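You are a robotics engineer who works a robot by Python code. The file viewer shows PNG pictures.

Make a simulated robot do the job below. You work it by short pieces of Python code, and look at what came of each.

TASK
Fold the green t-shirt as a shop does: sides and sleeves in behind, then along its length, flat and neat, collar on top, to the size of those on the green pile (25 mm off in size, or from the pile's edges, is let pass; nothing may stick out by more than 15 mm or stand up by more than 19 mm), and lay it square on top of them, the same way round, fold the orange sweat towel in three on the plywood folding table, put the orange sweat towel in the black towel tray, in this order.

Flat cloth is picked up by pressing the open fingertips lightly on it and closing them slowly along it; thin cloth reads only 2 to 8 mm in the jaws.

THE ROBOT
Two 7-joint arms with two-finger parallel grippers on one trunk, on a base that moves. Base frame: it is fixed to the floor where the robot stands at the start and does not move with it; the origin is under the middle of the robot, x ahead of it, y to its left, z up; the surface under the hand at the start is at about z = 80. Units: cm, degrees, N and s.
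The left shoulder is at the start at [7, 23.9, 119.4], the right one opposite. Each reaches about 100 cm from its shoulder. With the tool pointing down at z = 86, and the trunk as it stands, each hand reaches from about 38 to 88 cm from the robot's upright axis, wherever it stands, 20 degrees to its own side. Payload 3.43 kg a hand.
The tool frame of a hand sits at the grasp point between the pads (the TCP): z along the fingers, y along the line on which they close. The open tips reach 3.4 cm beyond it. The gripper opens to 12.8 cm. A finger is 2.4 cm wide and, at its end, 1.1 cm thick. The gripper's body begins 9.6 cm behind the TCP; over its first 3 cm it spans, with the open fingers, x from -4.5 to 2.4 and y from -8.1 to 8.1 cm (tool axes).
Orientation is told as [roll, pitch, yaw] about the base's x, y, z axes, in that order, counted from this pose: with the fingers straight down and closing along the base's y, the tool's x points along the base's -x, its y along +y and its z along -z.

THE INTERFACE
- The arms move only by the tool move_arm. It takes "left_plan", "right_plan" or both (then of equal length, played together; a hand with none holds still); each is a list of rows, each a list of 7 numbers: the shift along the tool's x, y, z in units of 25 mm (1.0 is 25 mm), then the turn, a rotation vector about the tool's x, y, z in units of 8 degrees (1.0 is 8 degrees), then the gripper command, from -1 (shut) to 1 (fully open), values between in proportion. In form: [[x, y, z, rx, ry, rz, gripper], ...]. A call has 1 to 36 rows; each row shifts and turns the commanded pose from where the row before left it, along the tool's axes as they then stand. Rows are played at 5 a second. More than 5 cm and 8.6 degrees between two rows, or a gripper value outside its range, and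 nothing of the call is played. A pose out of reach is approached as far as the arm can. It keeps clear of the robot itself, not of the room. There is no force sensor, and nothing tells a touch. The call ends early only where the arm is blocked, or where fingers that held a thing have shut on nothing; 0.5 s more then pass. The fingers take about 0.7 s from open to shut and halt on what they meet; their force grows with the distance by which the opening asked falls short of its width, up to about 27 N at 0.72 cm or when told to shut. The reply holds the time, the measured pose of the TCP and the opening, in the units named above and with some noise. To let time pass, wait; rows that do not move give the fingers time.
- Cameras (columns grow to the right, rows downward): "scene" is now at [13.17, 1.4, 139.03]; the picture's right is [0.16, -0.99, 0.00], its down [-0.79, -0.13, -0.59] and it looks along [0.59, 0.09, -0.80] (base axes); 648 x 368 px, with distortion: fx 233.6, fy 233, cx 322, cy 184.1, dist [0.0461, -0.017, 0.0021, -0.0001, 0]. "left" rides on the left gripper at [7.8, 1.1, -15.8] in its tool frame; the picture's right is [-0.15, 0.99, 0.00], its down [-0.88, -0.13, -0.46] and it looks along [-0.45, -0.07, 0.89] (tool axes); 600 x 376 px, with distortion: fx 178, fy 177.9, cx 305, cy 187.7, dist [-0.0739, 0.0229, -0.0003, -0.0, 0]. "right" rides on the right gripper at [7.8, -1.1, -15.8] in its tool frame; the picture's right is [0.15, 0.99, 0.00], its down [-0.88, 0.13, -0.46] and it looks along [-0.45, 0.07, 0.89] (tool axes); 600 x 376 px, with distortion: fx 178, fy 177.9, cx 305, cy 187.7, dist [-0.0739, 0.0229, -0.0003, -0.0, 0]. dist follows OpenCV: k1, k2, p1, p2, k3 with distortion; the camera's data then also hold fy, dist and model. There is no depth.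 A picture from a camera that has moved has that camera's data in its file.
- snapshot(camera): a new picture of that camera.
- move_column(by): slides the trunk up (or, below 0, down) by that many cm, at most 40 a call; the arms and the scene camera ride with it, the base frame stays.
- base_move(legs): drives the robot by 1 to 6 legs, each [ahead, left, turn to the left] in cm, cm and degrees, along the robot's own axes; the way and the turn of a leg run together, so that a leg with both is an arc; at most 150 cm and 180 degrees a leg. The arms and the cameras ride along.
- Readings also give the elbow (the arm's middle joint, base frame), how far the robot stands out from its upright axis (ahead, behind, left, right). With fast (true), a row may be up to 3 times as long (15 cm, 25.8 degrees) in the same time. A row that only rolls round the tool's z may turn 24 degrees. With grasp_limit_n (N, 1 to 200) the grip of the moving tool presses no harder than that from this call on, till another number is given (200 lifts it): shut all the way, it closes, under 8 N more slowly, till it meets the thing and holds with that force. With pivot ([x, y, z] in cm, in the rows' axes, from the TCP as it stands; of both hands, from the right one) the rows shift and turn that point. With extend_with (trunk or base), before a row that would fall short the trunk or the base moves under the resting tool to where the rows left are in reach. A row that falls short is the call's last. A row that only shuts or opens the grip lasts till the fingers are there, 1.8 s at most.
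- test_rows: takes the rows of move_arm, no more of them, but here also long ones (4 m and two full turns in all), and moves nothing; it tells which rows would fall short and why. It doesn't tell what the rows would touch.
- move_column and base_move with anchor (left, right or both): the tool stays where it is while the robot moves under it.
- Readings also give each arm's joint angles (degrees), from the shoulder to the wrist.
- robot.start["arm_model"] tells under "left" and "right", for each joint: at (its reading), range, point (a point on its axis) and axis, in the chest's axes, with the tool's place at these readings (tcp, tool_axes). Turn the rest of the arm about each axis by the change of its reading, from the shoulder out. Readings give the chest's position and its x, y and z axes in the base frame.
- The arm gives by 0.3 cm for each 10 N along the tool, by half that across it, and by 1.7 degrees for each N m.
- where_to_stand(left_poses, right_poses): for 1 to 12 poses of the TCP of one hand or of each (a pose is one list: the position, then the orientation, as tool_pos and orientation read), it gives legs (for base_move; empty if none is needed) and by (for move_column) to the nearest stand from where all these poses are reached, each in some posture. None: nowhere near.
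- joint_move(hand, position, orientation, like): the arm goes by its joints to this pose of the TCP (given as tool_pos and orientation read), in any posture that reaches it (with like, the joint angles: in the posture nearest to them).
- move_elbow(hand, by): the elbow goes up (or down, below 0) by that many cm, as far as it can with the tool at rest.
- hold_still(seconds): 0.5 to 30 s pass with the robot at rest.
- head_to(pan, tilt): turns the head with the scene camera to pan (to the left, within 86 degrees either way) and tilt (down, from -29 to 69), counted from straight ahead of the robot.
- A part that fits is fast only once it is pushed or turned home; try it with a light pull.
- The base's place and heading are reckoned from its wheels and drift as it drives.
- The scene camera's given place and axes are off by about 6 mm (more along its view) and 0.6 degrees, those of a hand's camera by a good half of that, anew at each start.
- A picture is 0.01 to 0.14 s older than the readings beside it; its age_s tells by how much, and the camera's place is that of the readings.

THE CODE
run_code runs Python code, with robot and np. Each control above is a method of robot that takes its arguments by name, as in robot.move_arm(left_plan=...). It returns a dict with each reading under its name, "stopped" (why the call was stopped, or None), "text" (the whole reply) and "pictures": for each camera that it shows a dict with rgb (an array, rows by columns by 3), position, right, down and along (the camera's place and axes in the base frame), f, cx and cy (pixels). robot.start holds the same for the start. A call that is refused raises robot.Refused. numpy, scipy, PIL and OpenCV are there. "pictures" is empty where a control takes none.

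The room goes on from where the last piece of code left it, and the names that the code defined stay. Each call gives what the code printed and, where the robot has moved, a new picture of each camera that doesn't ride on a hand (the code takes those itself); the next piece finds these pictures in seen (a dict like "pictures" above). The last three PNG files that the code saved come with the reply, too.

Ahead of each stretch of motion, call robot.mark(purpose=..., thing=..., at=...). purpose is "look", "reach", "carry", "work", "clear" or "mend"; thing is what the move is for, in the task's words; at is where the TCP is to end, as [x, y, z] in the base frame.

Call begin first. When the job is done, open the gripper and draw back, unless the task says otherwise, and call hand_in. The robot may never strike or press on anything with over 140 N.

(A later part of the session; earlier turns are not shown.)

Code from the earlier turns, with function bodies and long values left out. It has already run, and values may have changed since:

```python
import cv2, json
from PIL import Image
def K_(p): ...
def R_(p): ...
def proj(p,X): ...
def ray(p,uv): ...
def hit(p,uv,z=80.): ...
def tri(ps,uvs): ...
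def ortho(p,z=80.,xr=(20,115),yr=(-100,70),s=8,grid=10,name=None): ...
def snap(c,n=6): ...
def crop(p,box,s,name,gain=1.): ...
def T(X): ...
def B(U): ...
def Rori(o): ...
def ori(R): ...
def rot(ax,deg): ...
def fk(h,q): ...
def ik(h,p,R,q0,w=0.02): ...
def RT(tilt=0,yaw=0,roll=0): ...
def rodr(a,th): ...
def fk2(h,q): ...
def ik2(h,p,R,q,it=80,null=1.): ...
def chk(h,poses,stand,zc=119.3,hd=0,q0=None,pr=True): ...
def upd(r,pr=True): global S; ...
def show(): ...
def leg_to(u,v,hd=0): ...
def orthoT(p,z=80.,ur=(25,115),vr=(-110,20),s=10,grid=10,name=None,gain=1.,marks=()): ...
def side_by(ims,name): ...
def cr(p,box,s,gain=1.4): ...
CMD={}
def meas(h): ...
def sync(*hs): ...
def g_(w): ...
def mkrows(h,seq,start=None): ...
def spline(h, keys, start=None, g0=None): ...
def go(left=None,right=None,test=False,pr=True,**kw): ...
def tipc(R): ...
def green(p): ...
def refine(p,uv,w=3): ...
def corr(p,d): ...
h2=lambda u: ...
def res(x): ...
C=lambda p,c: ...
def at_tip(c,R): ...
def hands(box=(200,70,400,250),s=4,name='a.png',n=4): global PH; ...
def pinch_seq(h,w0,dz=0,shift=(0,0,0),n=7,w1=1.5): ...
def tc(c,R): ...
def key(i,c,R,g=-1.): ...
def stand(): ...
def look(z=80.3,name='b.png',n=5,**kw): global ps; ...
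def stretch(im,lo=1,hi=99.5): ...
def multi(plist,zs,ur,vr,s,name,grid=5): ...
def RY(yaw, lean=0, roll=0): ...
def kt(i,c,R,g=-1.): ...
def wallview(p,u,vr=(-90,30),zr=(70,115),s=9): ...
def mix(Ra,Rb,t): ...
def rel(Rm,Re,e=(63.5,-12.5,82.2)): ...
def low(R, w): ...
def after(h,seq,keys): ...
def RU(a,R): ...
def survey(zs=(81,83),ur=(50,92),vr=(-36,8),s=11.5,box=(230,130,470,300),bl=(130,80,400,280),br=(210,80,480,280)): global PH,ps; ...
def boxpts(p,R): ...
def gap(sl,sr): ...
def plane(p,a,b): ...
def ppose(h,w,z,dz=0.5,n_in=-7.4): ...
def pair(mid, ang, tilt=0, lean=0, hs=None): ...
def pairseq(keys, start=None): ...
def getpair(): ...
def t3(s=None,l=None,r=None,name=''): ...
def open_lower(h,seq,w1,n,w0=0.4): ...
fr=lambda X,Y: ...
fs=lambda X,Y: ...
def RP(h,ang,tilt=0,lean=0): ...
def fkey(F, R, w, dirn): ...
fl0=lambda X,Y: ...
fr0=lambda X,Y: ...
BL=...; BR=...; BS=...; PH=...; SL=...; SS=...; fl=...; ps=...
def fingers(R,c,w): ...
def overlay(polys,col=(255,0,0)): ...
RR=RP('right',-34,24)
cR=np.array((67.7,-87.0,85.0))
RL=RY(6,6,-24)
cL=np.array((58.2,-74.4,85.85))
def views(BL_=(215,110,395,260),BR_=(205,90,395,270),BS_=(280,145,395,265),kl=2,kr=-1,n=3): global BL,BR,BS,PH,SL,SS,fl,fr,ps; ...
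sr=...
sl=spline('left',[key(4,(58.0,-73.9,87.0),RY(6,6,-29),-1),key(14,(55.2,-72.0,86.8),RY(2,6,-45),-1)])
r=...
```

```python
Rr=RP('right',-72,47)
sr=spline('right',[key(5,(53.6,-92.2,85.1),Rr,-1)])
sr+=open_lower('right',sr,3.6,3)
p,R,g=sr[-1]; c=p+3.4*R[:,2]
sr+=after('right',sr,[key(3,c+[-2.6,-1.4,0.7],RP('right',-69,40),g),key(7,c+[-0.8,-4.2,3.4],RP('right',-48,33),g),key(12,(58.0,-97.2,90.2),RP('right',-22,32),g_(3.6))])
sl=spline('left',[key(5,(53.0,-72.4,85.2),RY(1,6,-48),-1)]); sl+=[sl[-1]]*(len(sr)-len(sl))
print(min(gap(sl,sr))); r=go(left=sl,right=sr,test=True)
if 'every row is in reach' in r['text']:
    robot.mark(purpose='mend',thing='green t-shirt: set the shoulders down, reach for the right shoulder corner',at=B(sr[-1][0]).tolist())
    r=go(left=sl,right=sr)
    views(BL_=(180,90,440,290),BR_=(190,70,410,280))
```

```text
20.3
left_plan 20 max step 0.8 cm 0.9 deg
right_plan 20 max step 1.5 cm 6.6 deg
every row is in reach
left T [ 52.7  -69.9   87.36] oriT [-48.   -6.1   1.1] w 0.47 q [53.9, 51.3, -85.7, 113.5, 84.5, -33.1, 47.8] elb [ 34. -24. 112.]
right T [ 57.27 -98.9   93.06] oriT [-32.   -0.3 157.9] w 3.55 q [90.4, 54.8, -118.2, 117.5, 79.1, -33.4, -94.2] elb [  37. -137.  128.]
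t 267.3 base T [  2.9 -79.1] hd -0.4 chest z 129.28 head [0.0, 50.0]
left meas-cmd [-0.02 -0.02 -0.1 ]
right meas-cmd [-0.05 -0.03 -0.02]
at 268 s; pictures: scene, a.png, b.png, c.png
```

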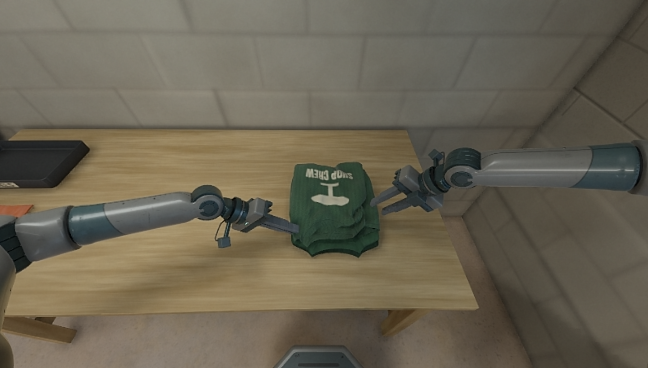

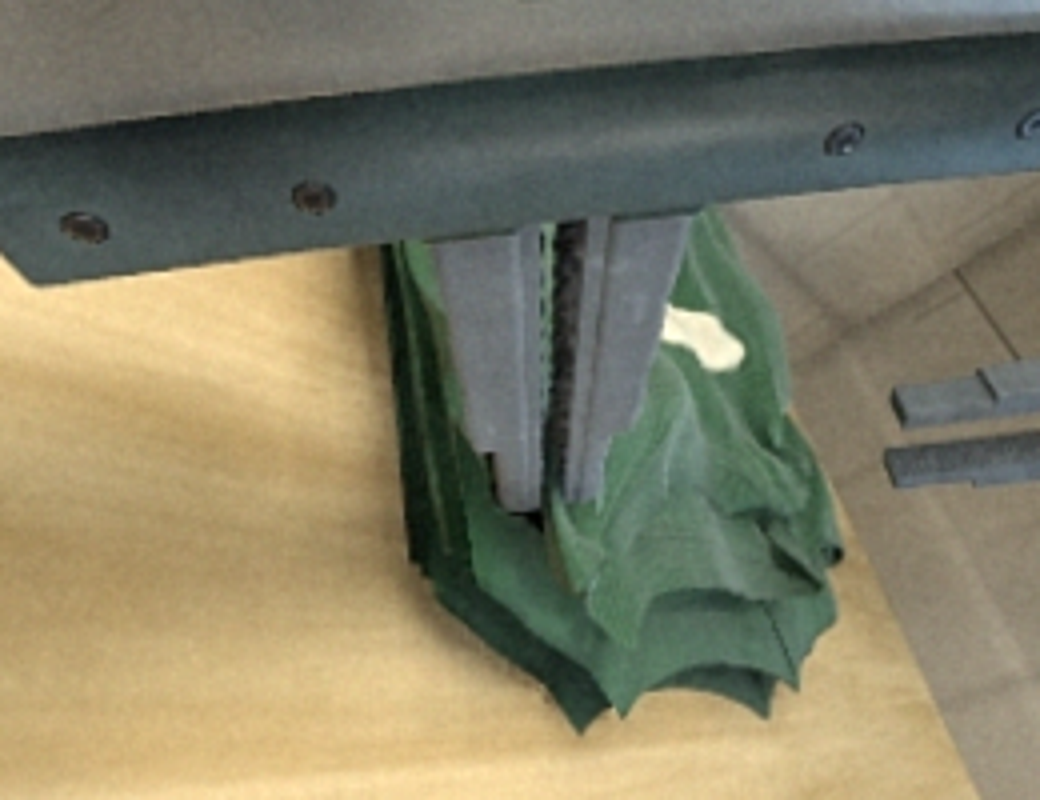

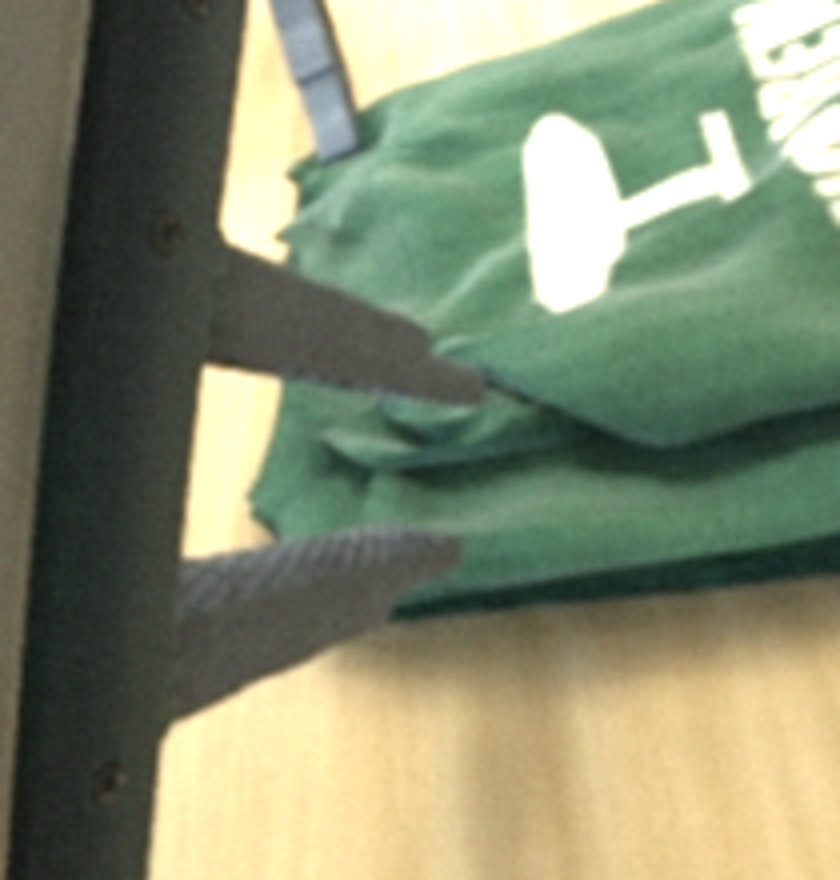

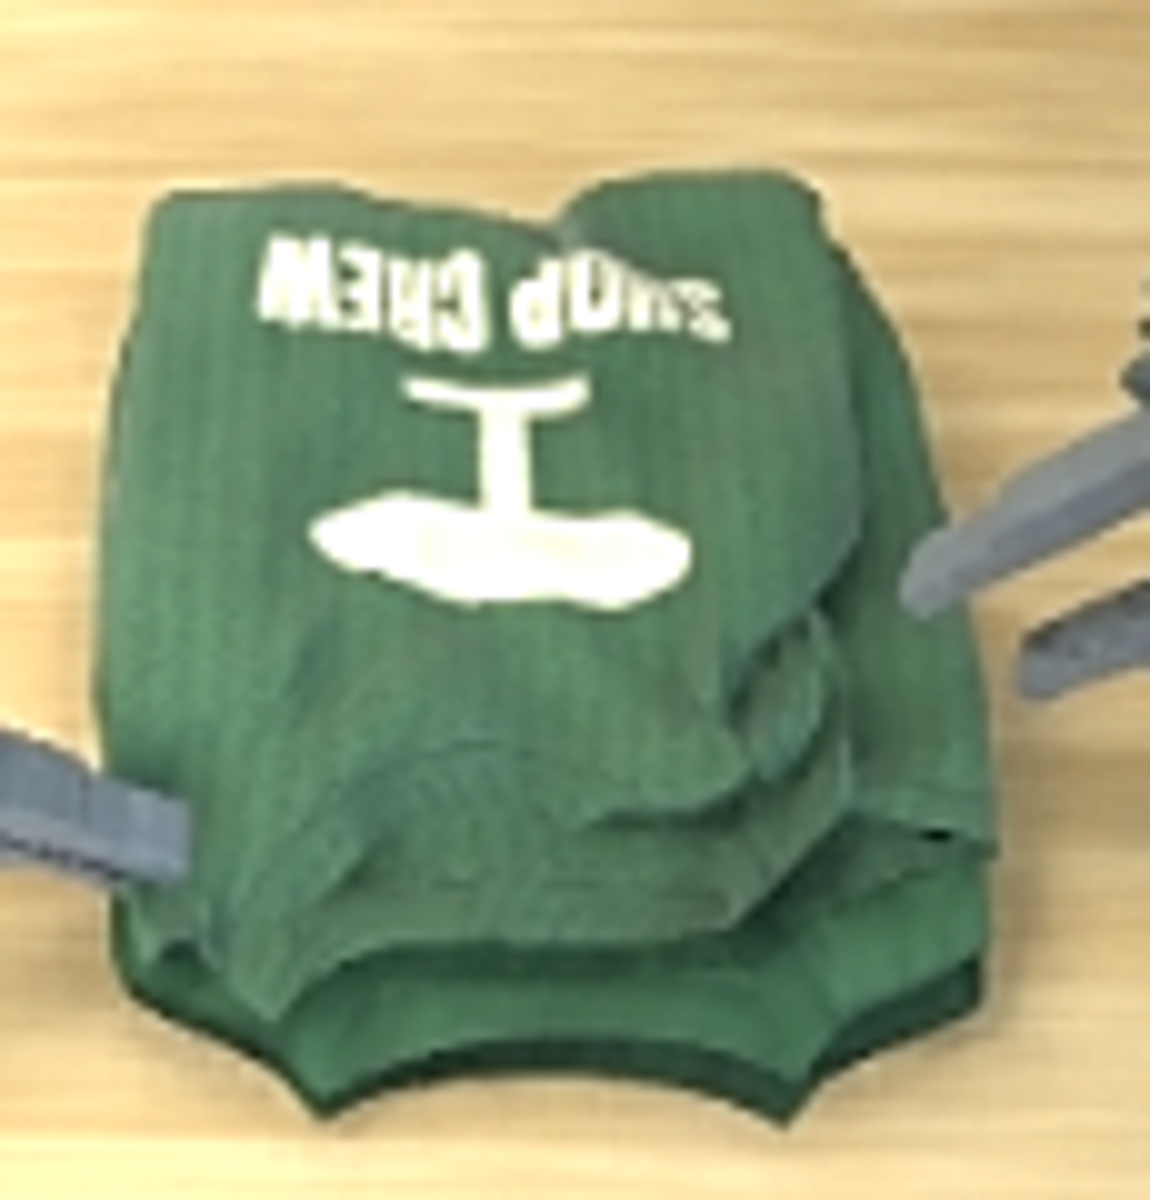

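```python
PH={c:C(snap(c,10),c) for c in('left','right')}; ps=C(snap('scene',12),'scene')
def sharp(p,box,s,gain,k=0,amt=1.2,sig=1.0):
    a=p['rgb'].astype(np.float32); a=a+amt*(a-cv2.GaussianBlur(a,(0,0),sig)); g=a[...,1]*0.5+a[...,0]*.25+a[...,2]*.25
    q=dict(rgb=np.clip((a-12)*gain,0,255).astype(np.uint8)); return np.rot90(cr(q,box,s,1.0),k)
BL=(220,125,300,215); BR=(270,130,350,220); BS=(325,195,385,250); SL=13; SS=20
Image.fromarray(sharp(PH['left'],BL,SL,3.0,2,0.6)).save('a.png'); Image.fromarray(sharp(PH['right'],BR,SL,2.2,-1,1.6,1.3)).save('b.png'); Image.fromarray(sharp(ps,BS,SS,2.8,0,0.8)).save('c.png')
fl=lambda X,Y:(BL[2]-(X+.5)/SL-.5,BL[3]-(Y+.5)/SL-.5); fr=lambda X,Y:(BR[0]+(Y+.5)/SL-.5,BR[3]-(X+.5)/SL-.5)
print([T(p['position']).round(1) for p in (ps,PH['left'],PH['right'])])
```

```text
[array([ 17.1, -79.5, 149.4]), array([ 43.6, -57.5,  96. ]), array([  61.6, -108.3,  107. ])]
at 268 s; pictures: a.png, b.png, c.png
```

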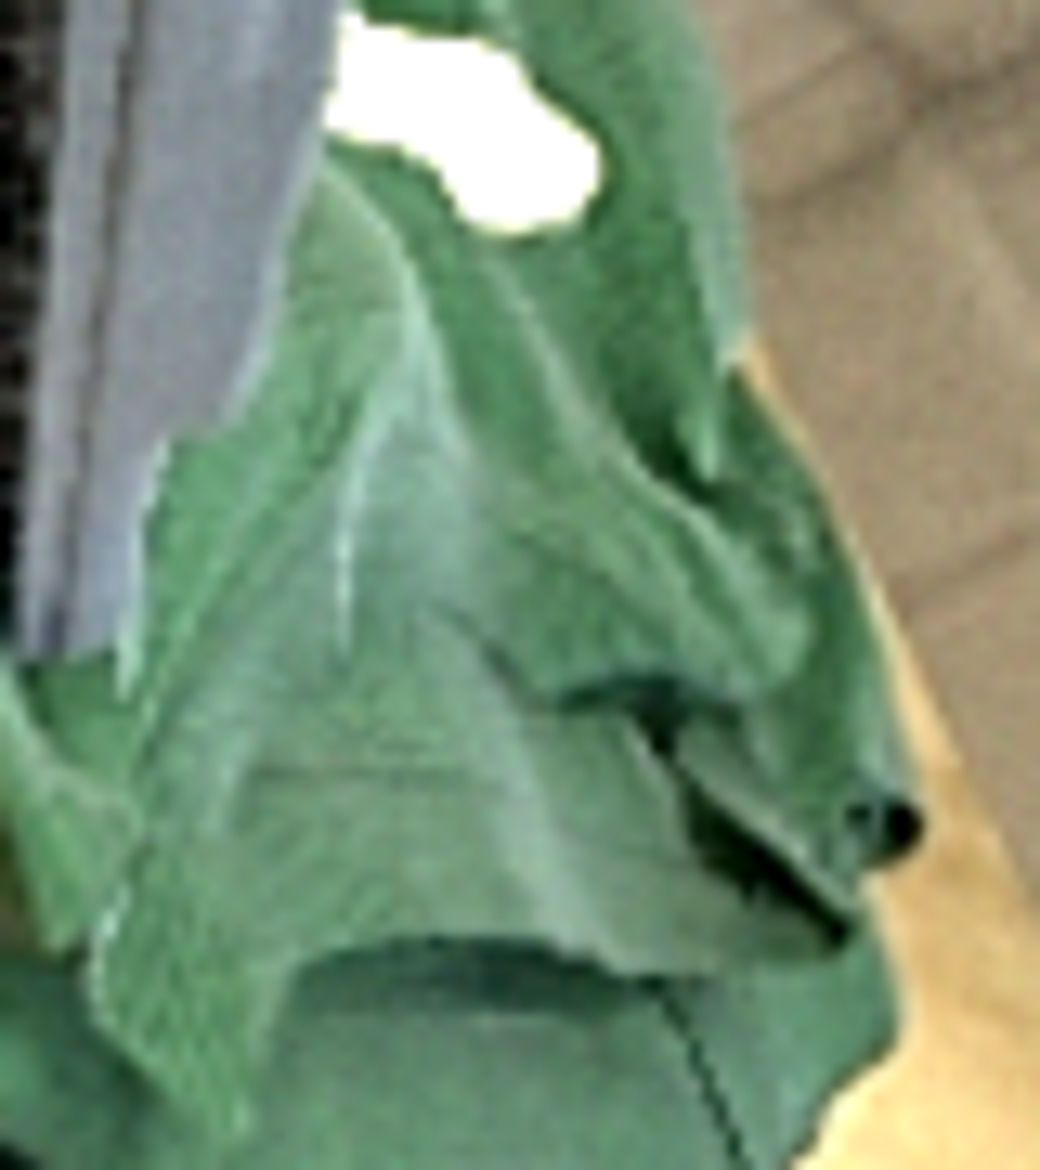

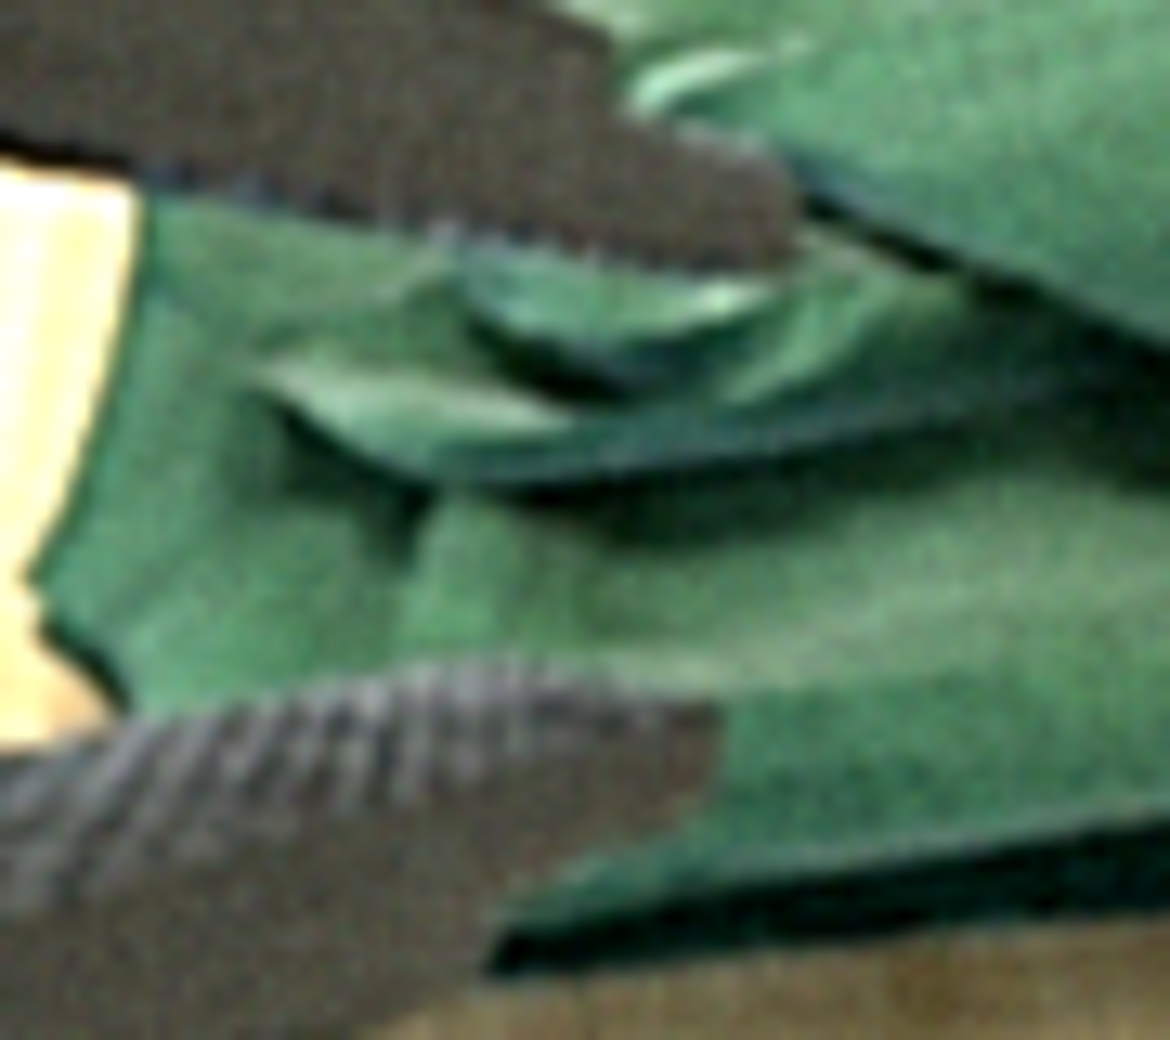

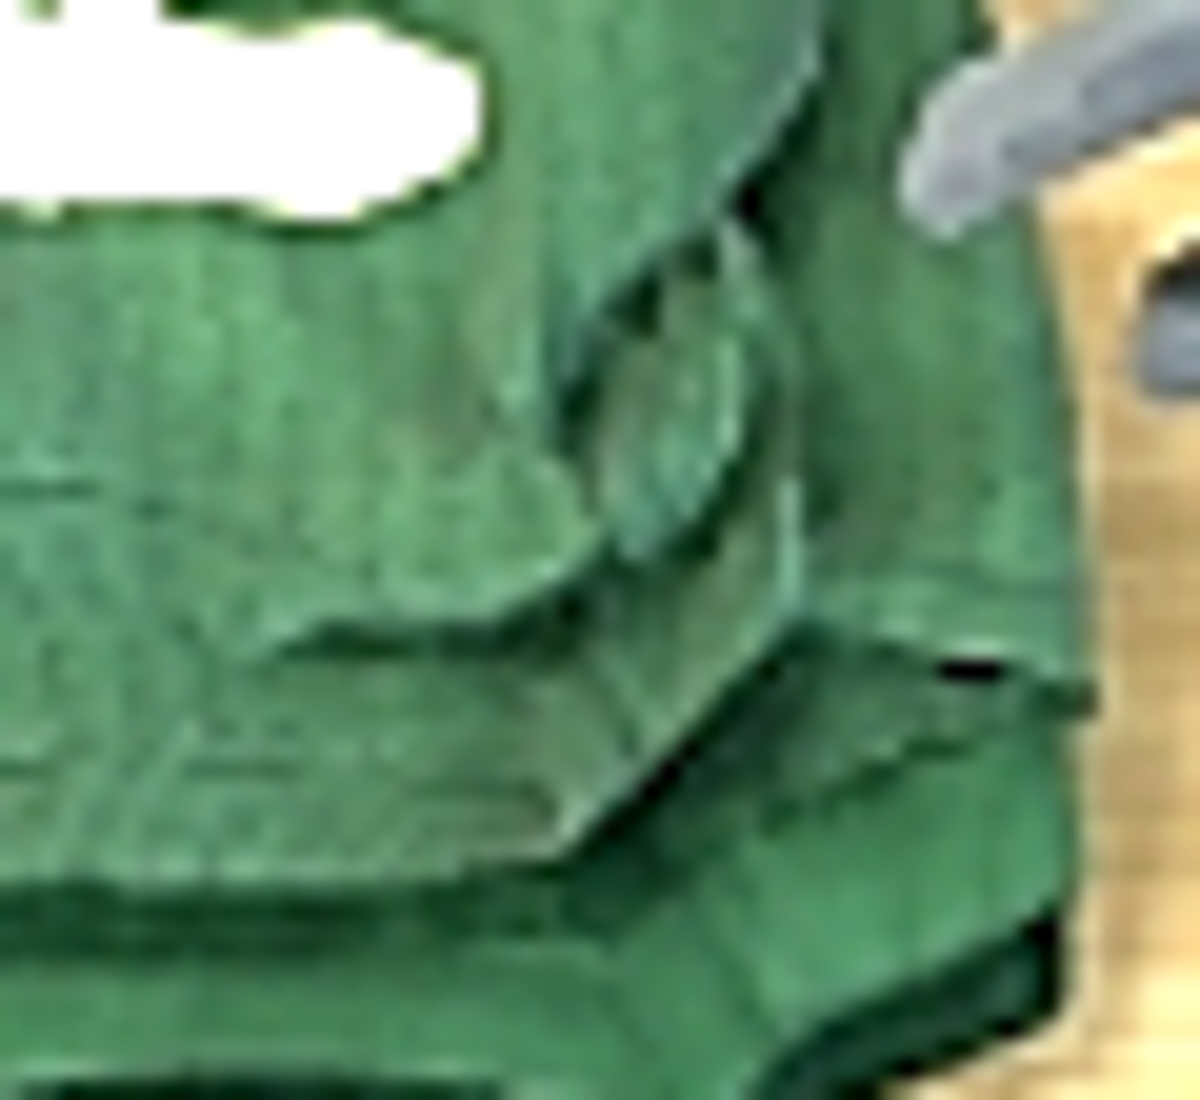

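```python
t3((562,855),(845,935),(265,375),'A')
t3((595,650),(675,745),(420,290),'P')
t3((595,650),(675,745),None,'P')
t3((800,612),None,(450,475),'fold corner')
t3((735,220),None,(1000,310),'fold far')
t3((600,525),(805,650),(470,260),'front pleat tip')
t3((490,620),(660,690),None,'front band')
t3((280,655),(520,700),None,'front band2')
t3((640,560),None,(610,370),'pleat 2')
t3((540,410),(715,470),(635,105),'crease')
t3((460,880),(640,975),None,'back band')
t3((485,110),(600,160),None,'print R')
```

```text
A [ 51.1 -90.3  84.6] [[1.7, -1.2], [4.8, 0.6], [-1.8, 4.5]]
P [ 54.1 -90.3  84.5] [[-1.0, 0.4], [-1.4, 0.7], [1.5, -0.7]]
P [ 54.4 -90.6  84.1] [[0.0, 0.4], [-0.0, 0.6]]
fold corner [ 54.6 -93.6  85.4] [[-0.4, -0.4], [0.8, 0.6]]
fold far [ 61.2 -93.3  86.3] [[-0.0, 0.0], [-0.1, -0.1]]
front pleat tip [ 55.1 -90.8  86.3] [[0.9, 0.9], [1.2, 1.5], [-1.2, 0.8]]
front band [ 54.6 -88.9  84.8] [[-0.0, 0.2], [-0.0, 0.2]]
front band2 [ 54.2 -85.6  84.1] [[0.0, 0.4], [-0.0, 0.6]]
pleat 2 [ 56.3 -91.5  84. ] [[-0.2, -0.2], [0.5, 0.4]]
crease [ 57.4 -89.7  86.6] [[-0.3, -0.2], [-0.1, -0.0], [0.6, 0.2]]
back band [ 50.9 -88.3  83.2] [[-0.0, 0.3], [-0.0, 0.5]]
print R [ 62.8 -89.3  87.1] [[-0.0, 0.0], [0.0, 0.0]]
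at 268 s; pictures: none, as the robot has not moved
```

```python
def spread(h,F,ang,w0,w1,dz,n,dirn,sgn,ang1=None):
    out=[]
    for w,a in zip(np.linspace(w0,w1,n+1),np.linspace(ang,ang if ang1 is None else ang1,n+1)):
        out.append(fkey(F,RP(h,a,sgn*np.degrees(np.arcsin(min(0.2,dz/(w+1.1))))),w,dirn))
    return out
F=np.array([53.2,-84.2,82.95]); dn=[0,-1,0]
sp=spread('right',F,-9,1.6,9.6,0.5,8,dn,-1,ang1=-20)
sr=spline('right',[key(4,(55.2,-91.5,90.3),RP('right',-17,14),g_(2.4)),(8,sp[0][0]+[0,-0.3,3.6],RP('right',-10,-6),sp[0][2]),(12,)+sp[0]])
sr+=sp[1:]+[sp[-1]]
print(min(gap([CMD['left']]*len(sr),sr)),[ (p+3.4*R[:,2]-np.sign(R[1,1])*R[:,1]*(g+1)*3.2).round(1).tolist() for p,R,g in sp])
r=go(right=sr,test=True)
if 'every row is in reach' in r['text']:
    robot.mark(purpose='mend',thing='green t-shirt: turn the right collar point out',at=B(sr[-1][0]).tolist())
    r=go(right=sr)
    views(BL_=(180,90,400,270),BR_=(170,70,430,280),kr=0)
```

```text
4.8 [[53.0, -85.8, 83.2], [52.7, -86.7, 83.3], [52.5, -87.7, 83.3], [52.2, -88.7, 83.4], [51.8, -89.6, 83.4], [51.4, -90.5, 83.4], [51.0, -91.4, 83.4], [50.5, -92.3, 83.4], [49.9, -93.2, 83.4]]
right_plan 21 max step 2.7 cm 6.4 deg
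every row is in reach
left T [ 52.64 -69.82  87.37] oriT [-48.1  -6.1   1.1] w 0.47 q [54.7, 51.4, -86.8, 113.6, 84.7, -32.5, 47.9] elb [ 34. -24. 112.]
right T [ 51.6  -88.39  86.59] oriT [  2.4   0.  160.2] w 9.53 q [90.6, 21.2, -123.0, 112.7, 77.5, -61.9, -66.0] elb [  51. -116.  128.]
t 272.1 base T [  2.9 -79.1] hd -0.4 chest z 129.29 head [0.0, 50.0]
right meas-cmd [-0.02  0.17  0.02]
at 277 s; pictures: scene, a.png, b.png, c.png
```

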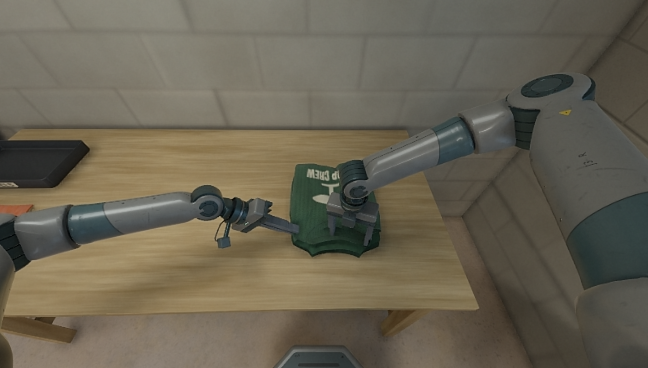

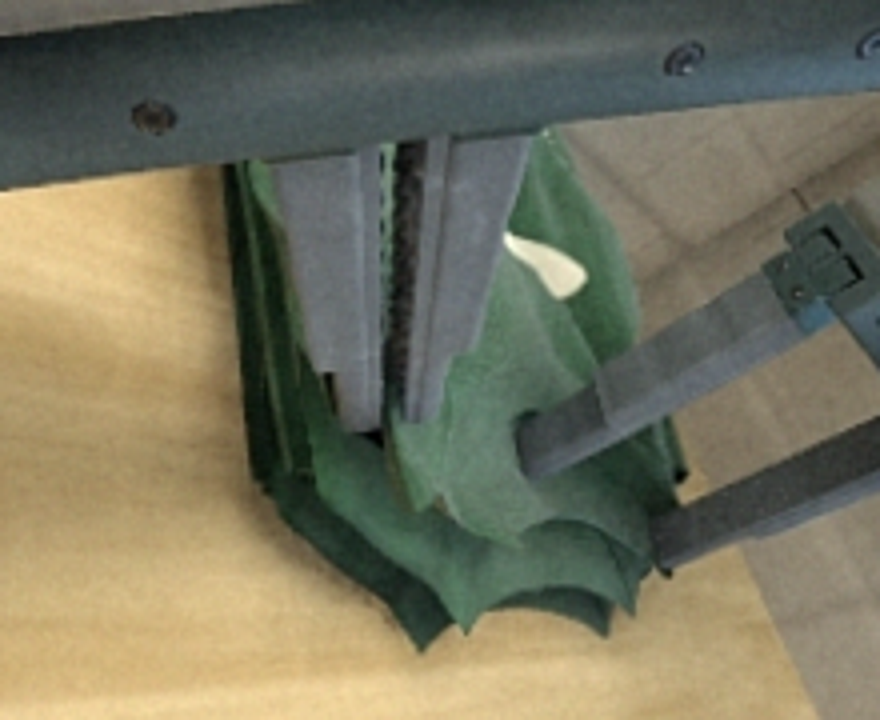

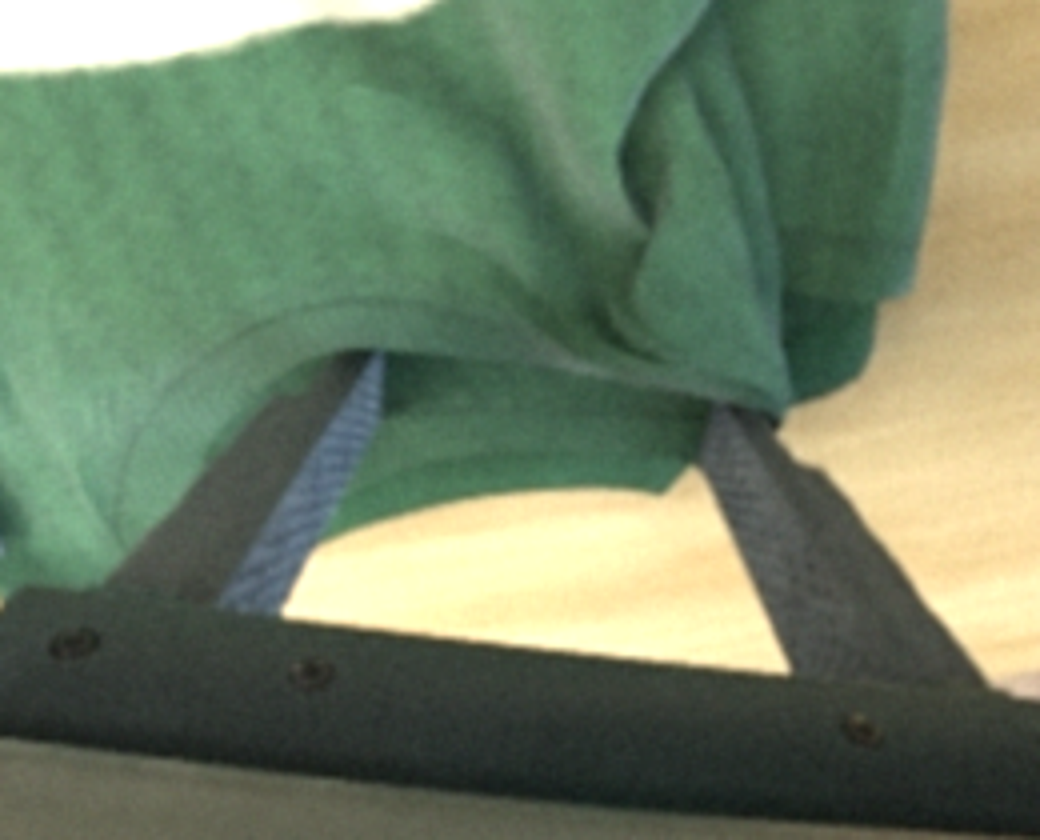

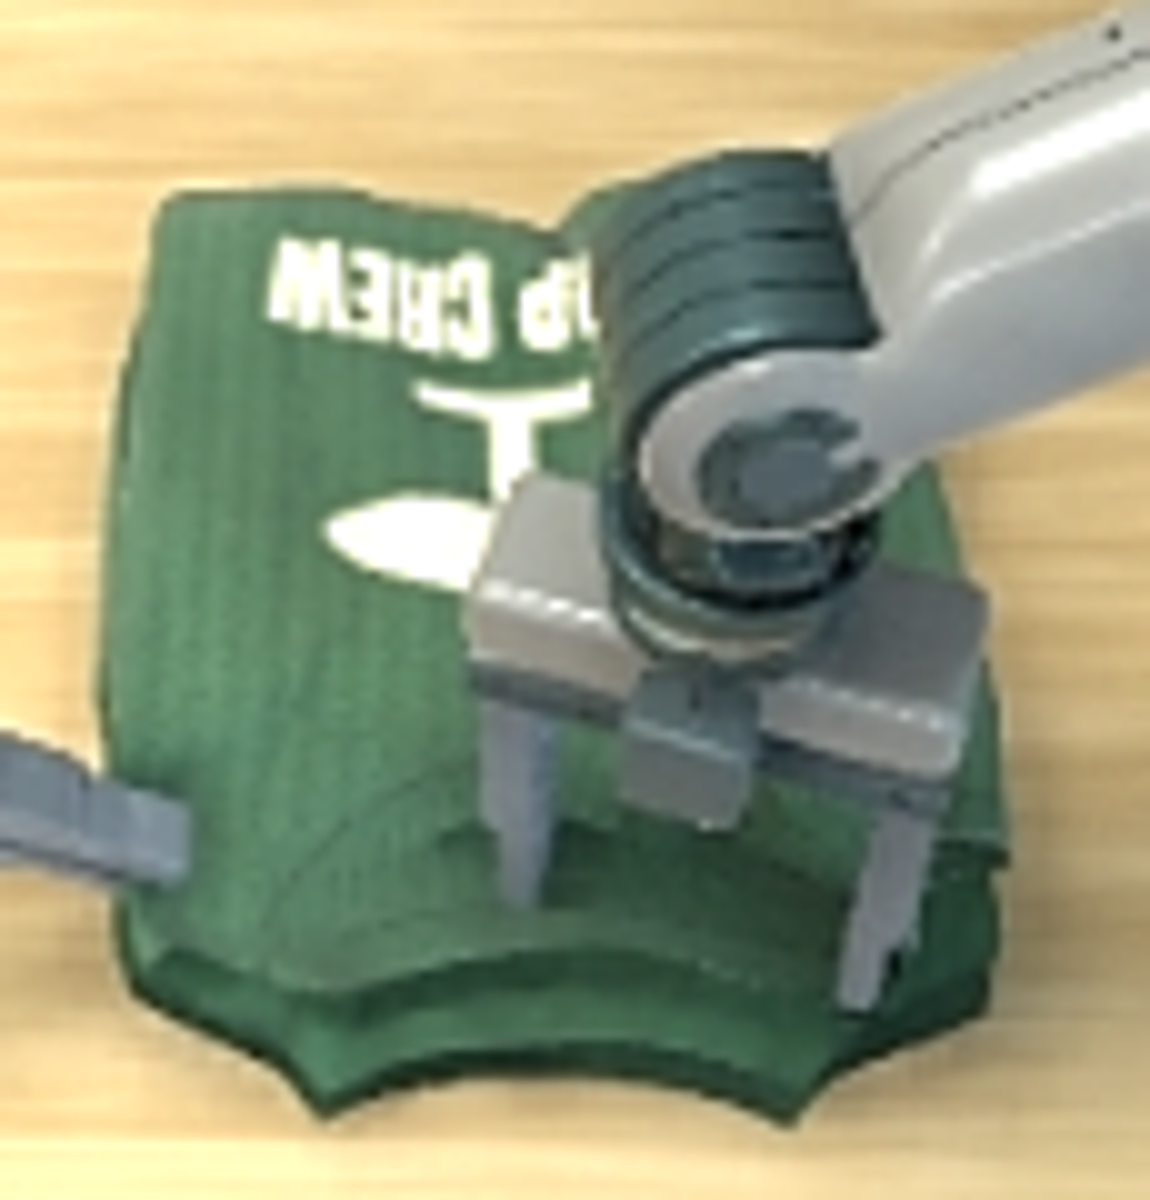

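```python
PH['right']=C(snap('right',8),'right')
Image.fromarray(np.rot90(cr(PH['right'],(60,0,540,260),3.3,1.8),0)).save('a.png')
Image.fromarray(sharp(PH['right'],(280,20,430,200),6.5,2.3,0,1.4,1.3)).save('b.png')
side_by([orthoT(PH['right'],z=85,ur=(44,74),vr=(-102,-78),s=30,grid=2,gain=2.0),orthoT(ps,z=82.1,ur=(42,62),vr=(-102,-66),s=25,grid=2,gain=1.8)],'c.png')
print(T(PH['right']['position']))
```

```text
[ 59.3452504  -89.09266336 102.06936342]
at 283 s; pictures: a.png, b.png, c.png
```

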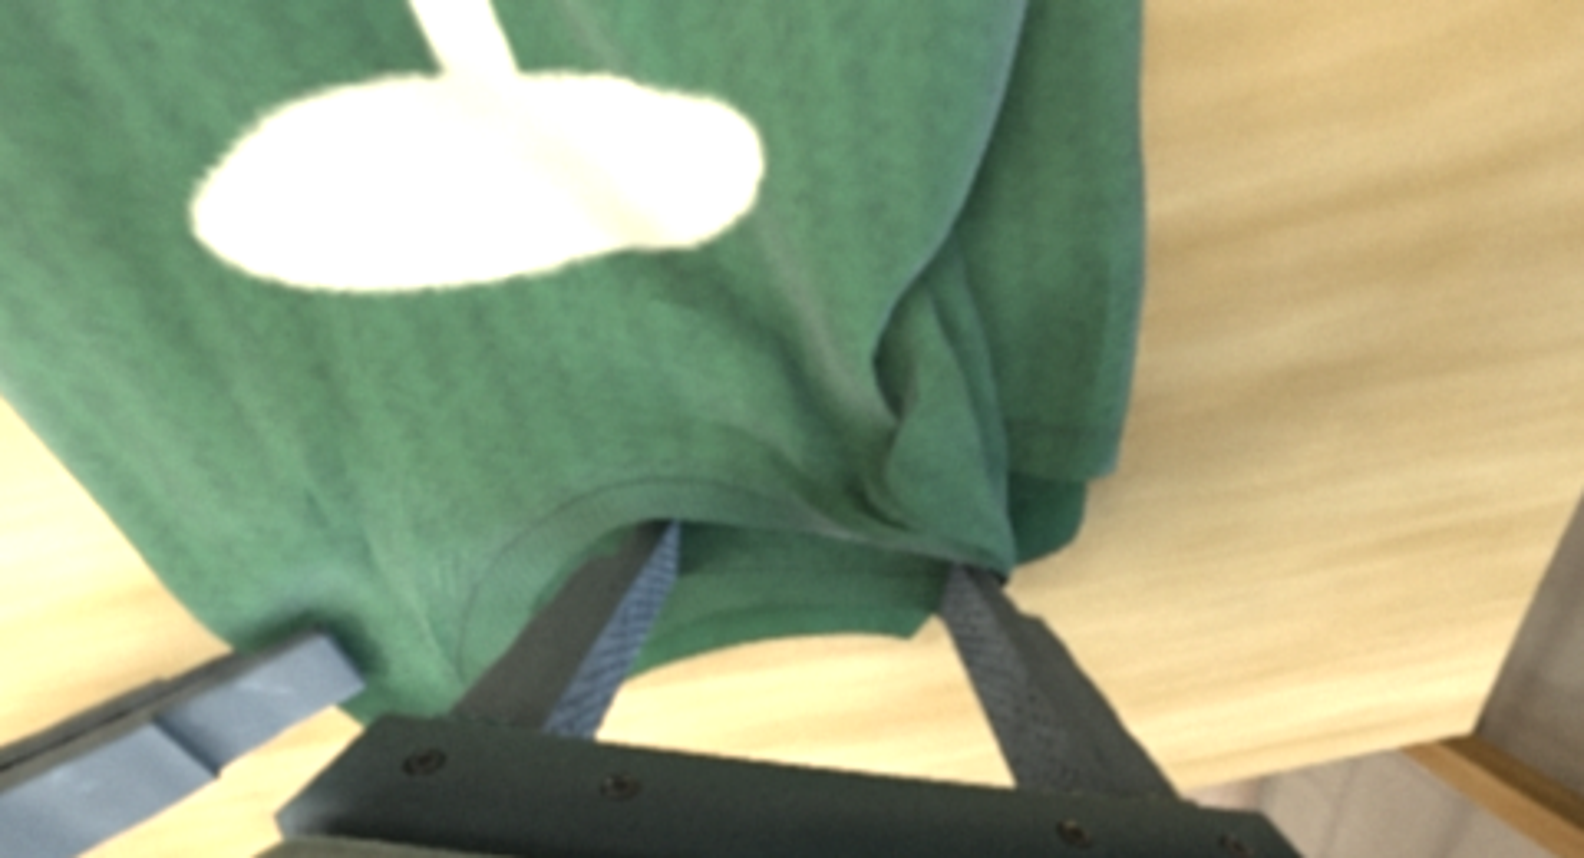

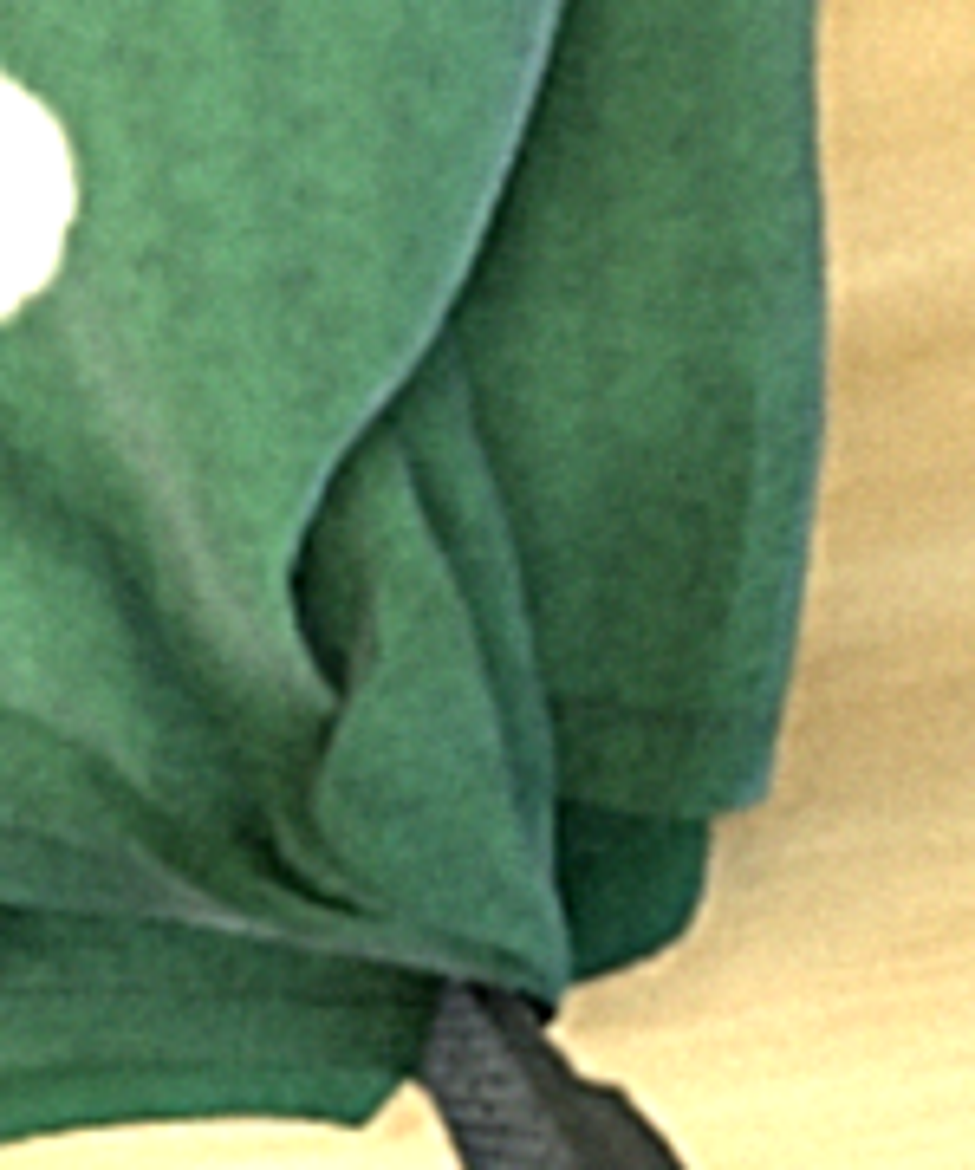

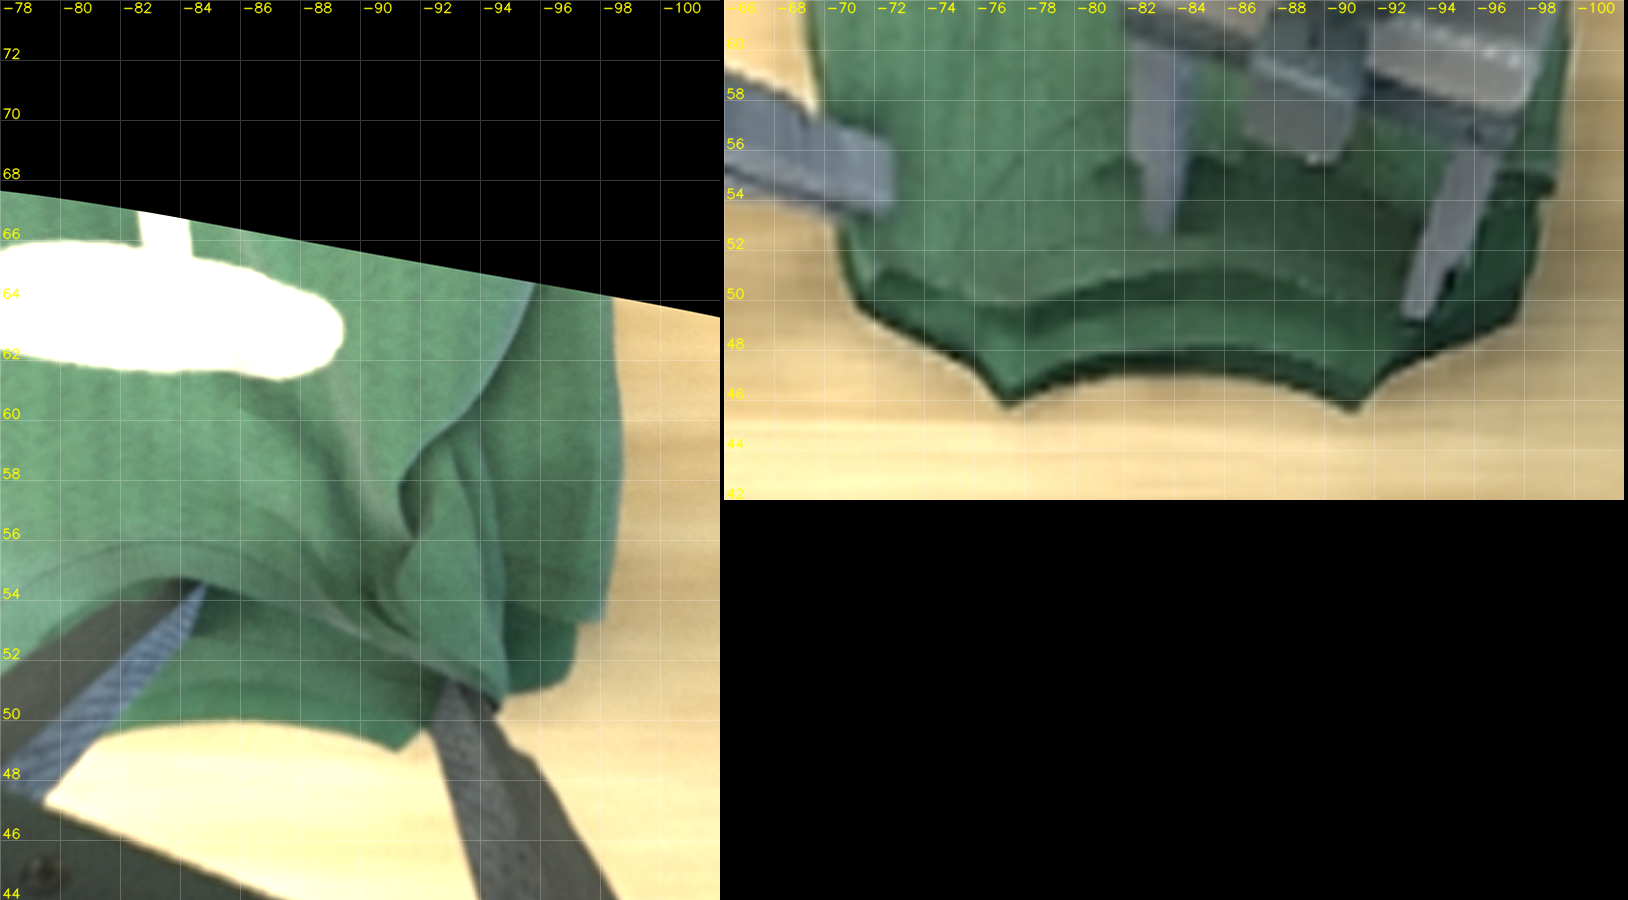

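```python
F=np.array([53.2,-84.2,82.95])
k1=fkey(F+[0,0,0.5],RP('right',-22,-2),8.2,dn)
sr=spline('right',[(2,)+k1,(5,k1[0]+[0.3,-0.8,4.2],RP('right',-18,3),g_(7.4)),key(12,(56.7,-96.3,89.5),RP('right',4,28),g_(3.8))])
r=go(right=sr,test=True)
if 'every row is in reach' in r['text']:
    robot.mark(purpose='mend',thing='green t-shirt: reach for the right shoulder corner',at=B(sr[-1][0]).tolist())
    r=go(right=sr)
    views(BL_=(215,110,315,220),BR_=(230,100,380,250),BS_=(315,180,390,260),n=5)
```

```text
right_plan 12 max step 2.0 cm 6.1 deg
every row is in reach
left T [ 52.64 -69.86  87.38] oriT [-48.   -6.1   1.1] w 0.47 q [54.6, 51.4, -86.8, 113.5, 84.8, -32.4, 47.8] elb [ 34. -24. 113.]
right T [ 56.78 -97.9   92.51] oriT [-2.80e+01 -1.00e-01 -1.76e+02] w 3.77 q [90.6, 49.4, -116.8, 109.1, 102.8, -43.0, -135.8] elb [  40. -134.  128.]
t 289.9 base T [  2.9 -79.1] hd -0.4 chest z 129.34 head [0.0, 50.0]
right meas-cmd [-0.03 -0.01  0.01]
at 290 s; pictures: scene, a.png, b.png, c.png
```

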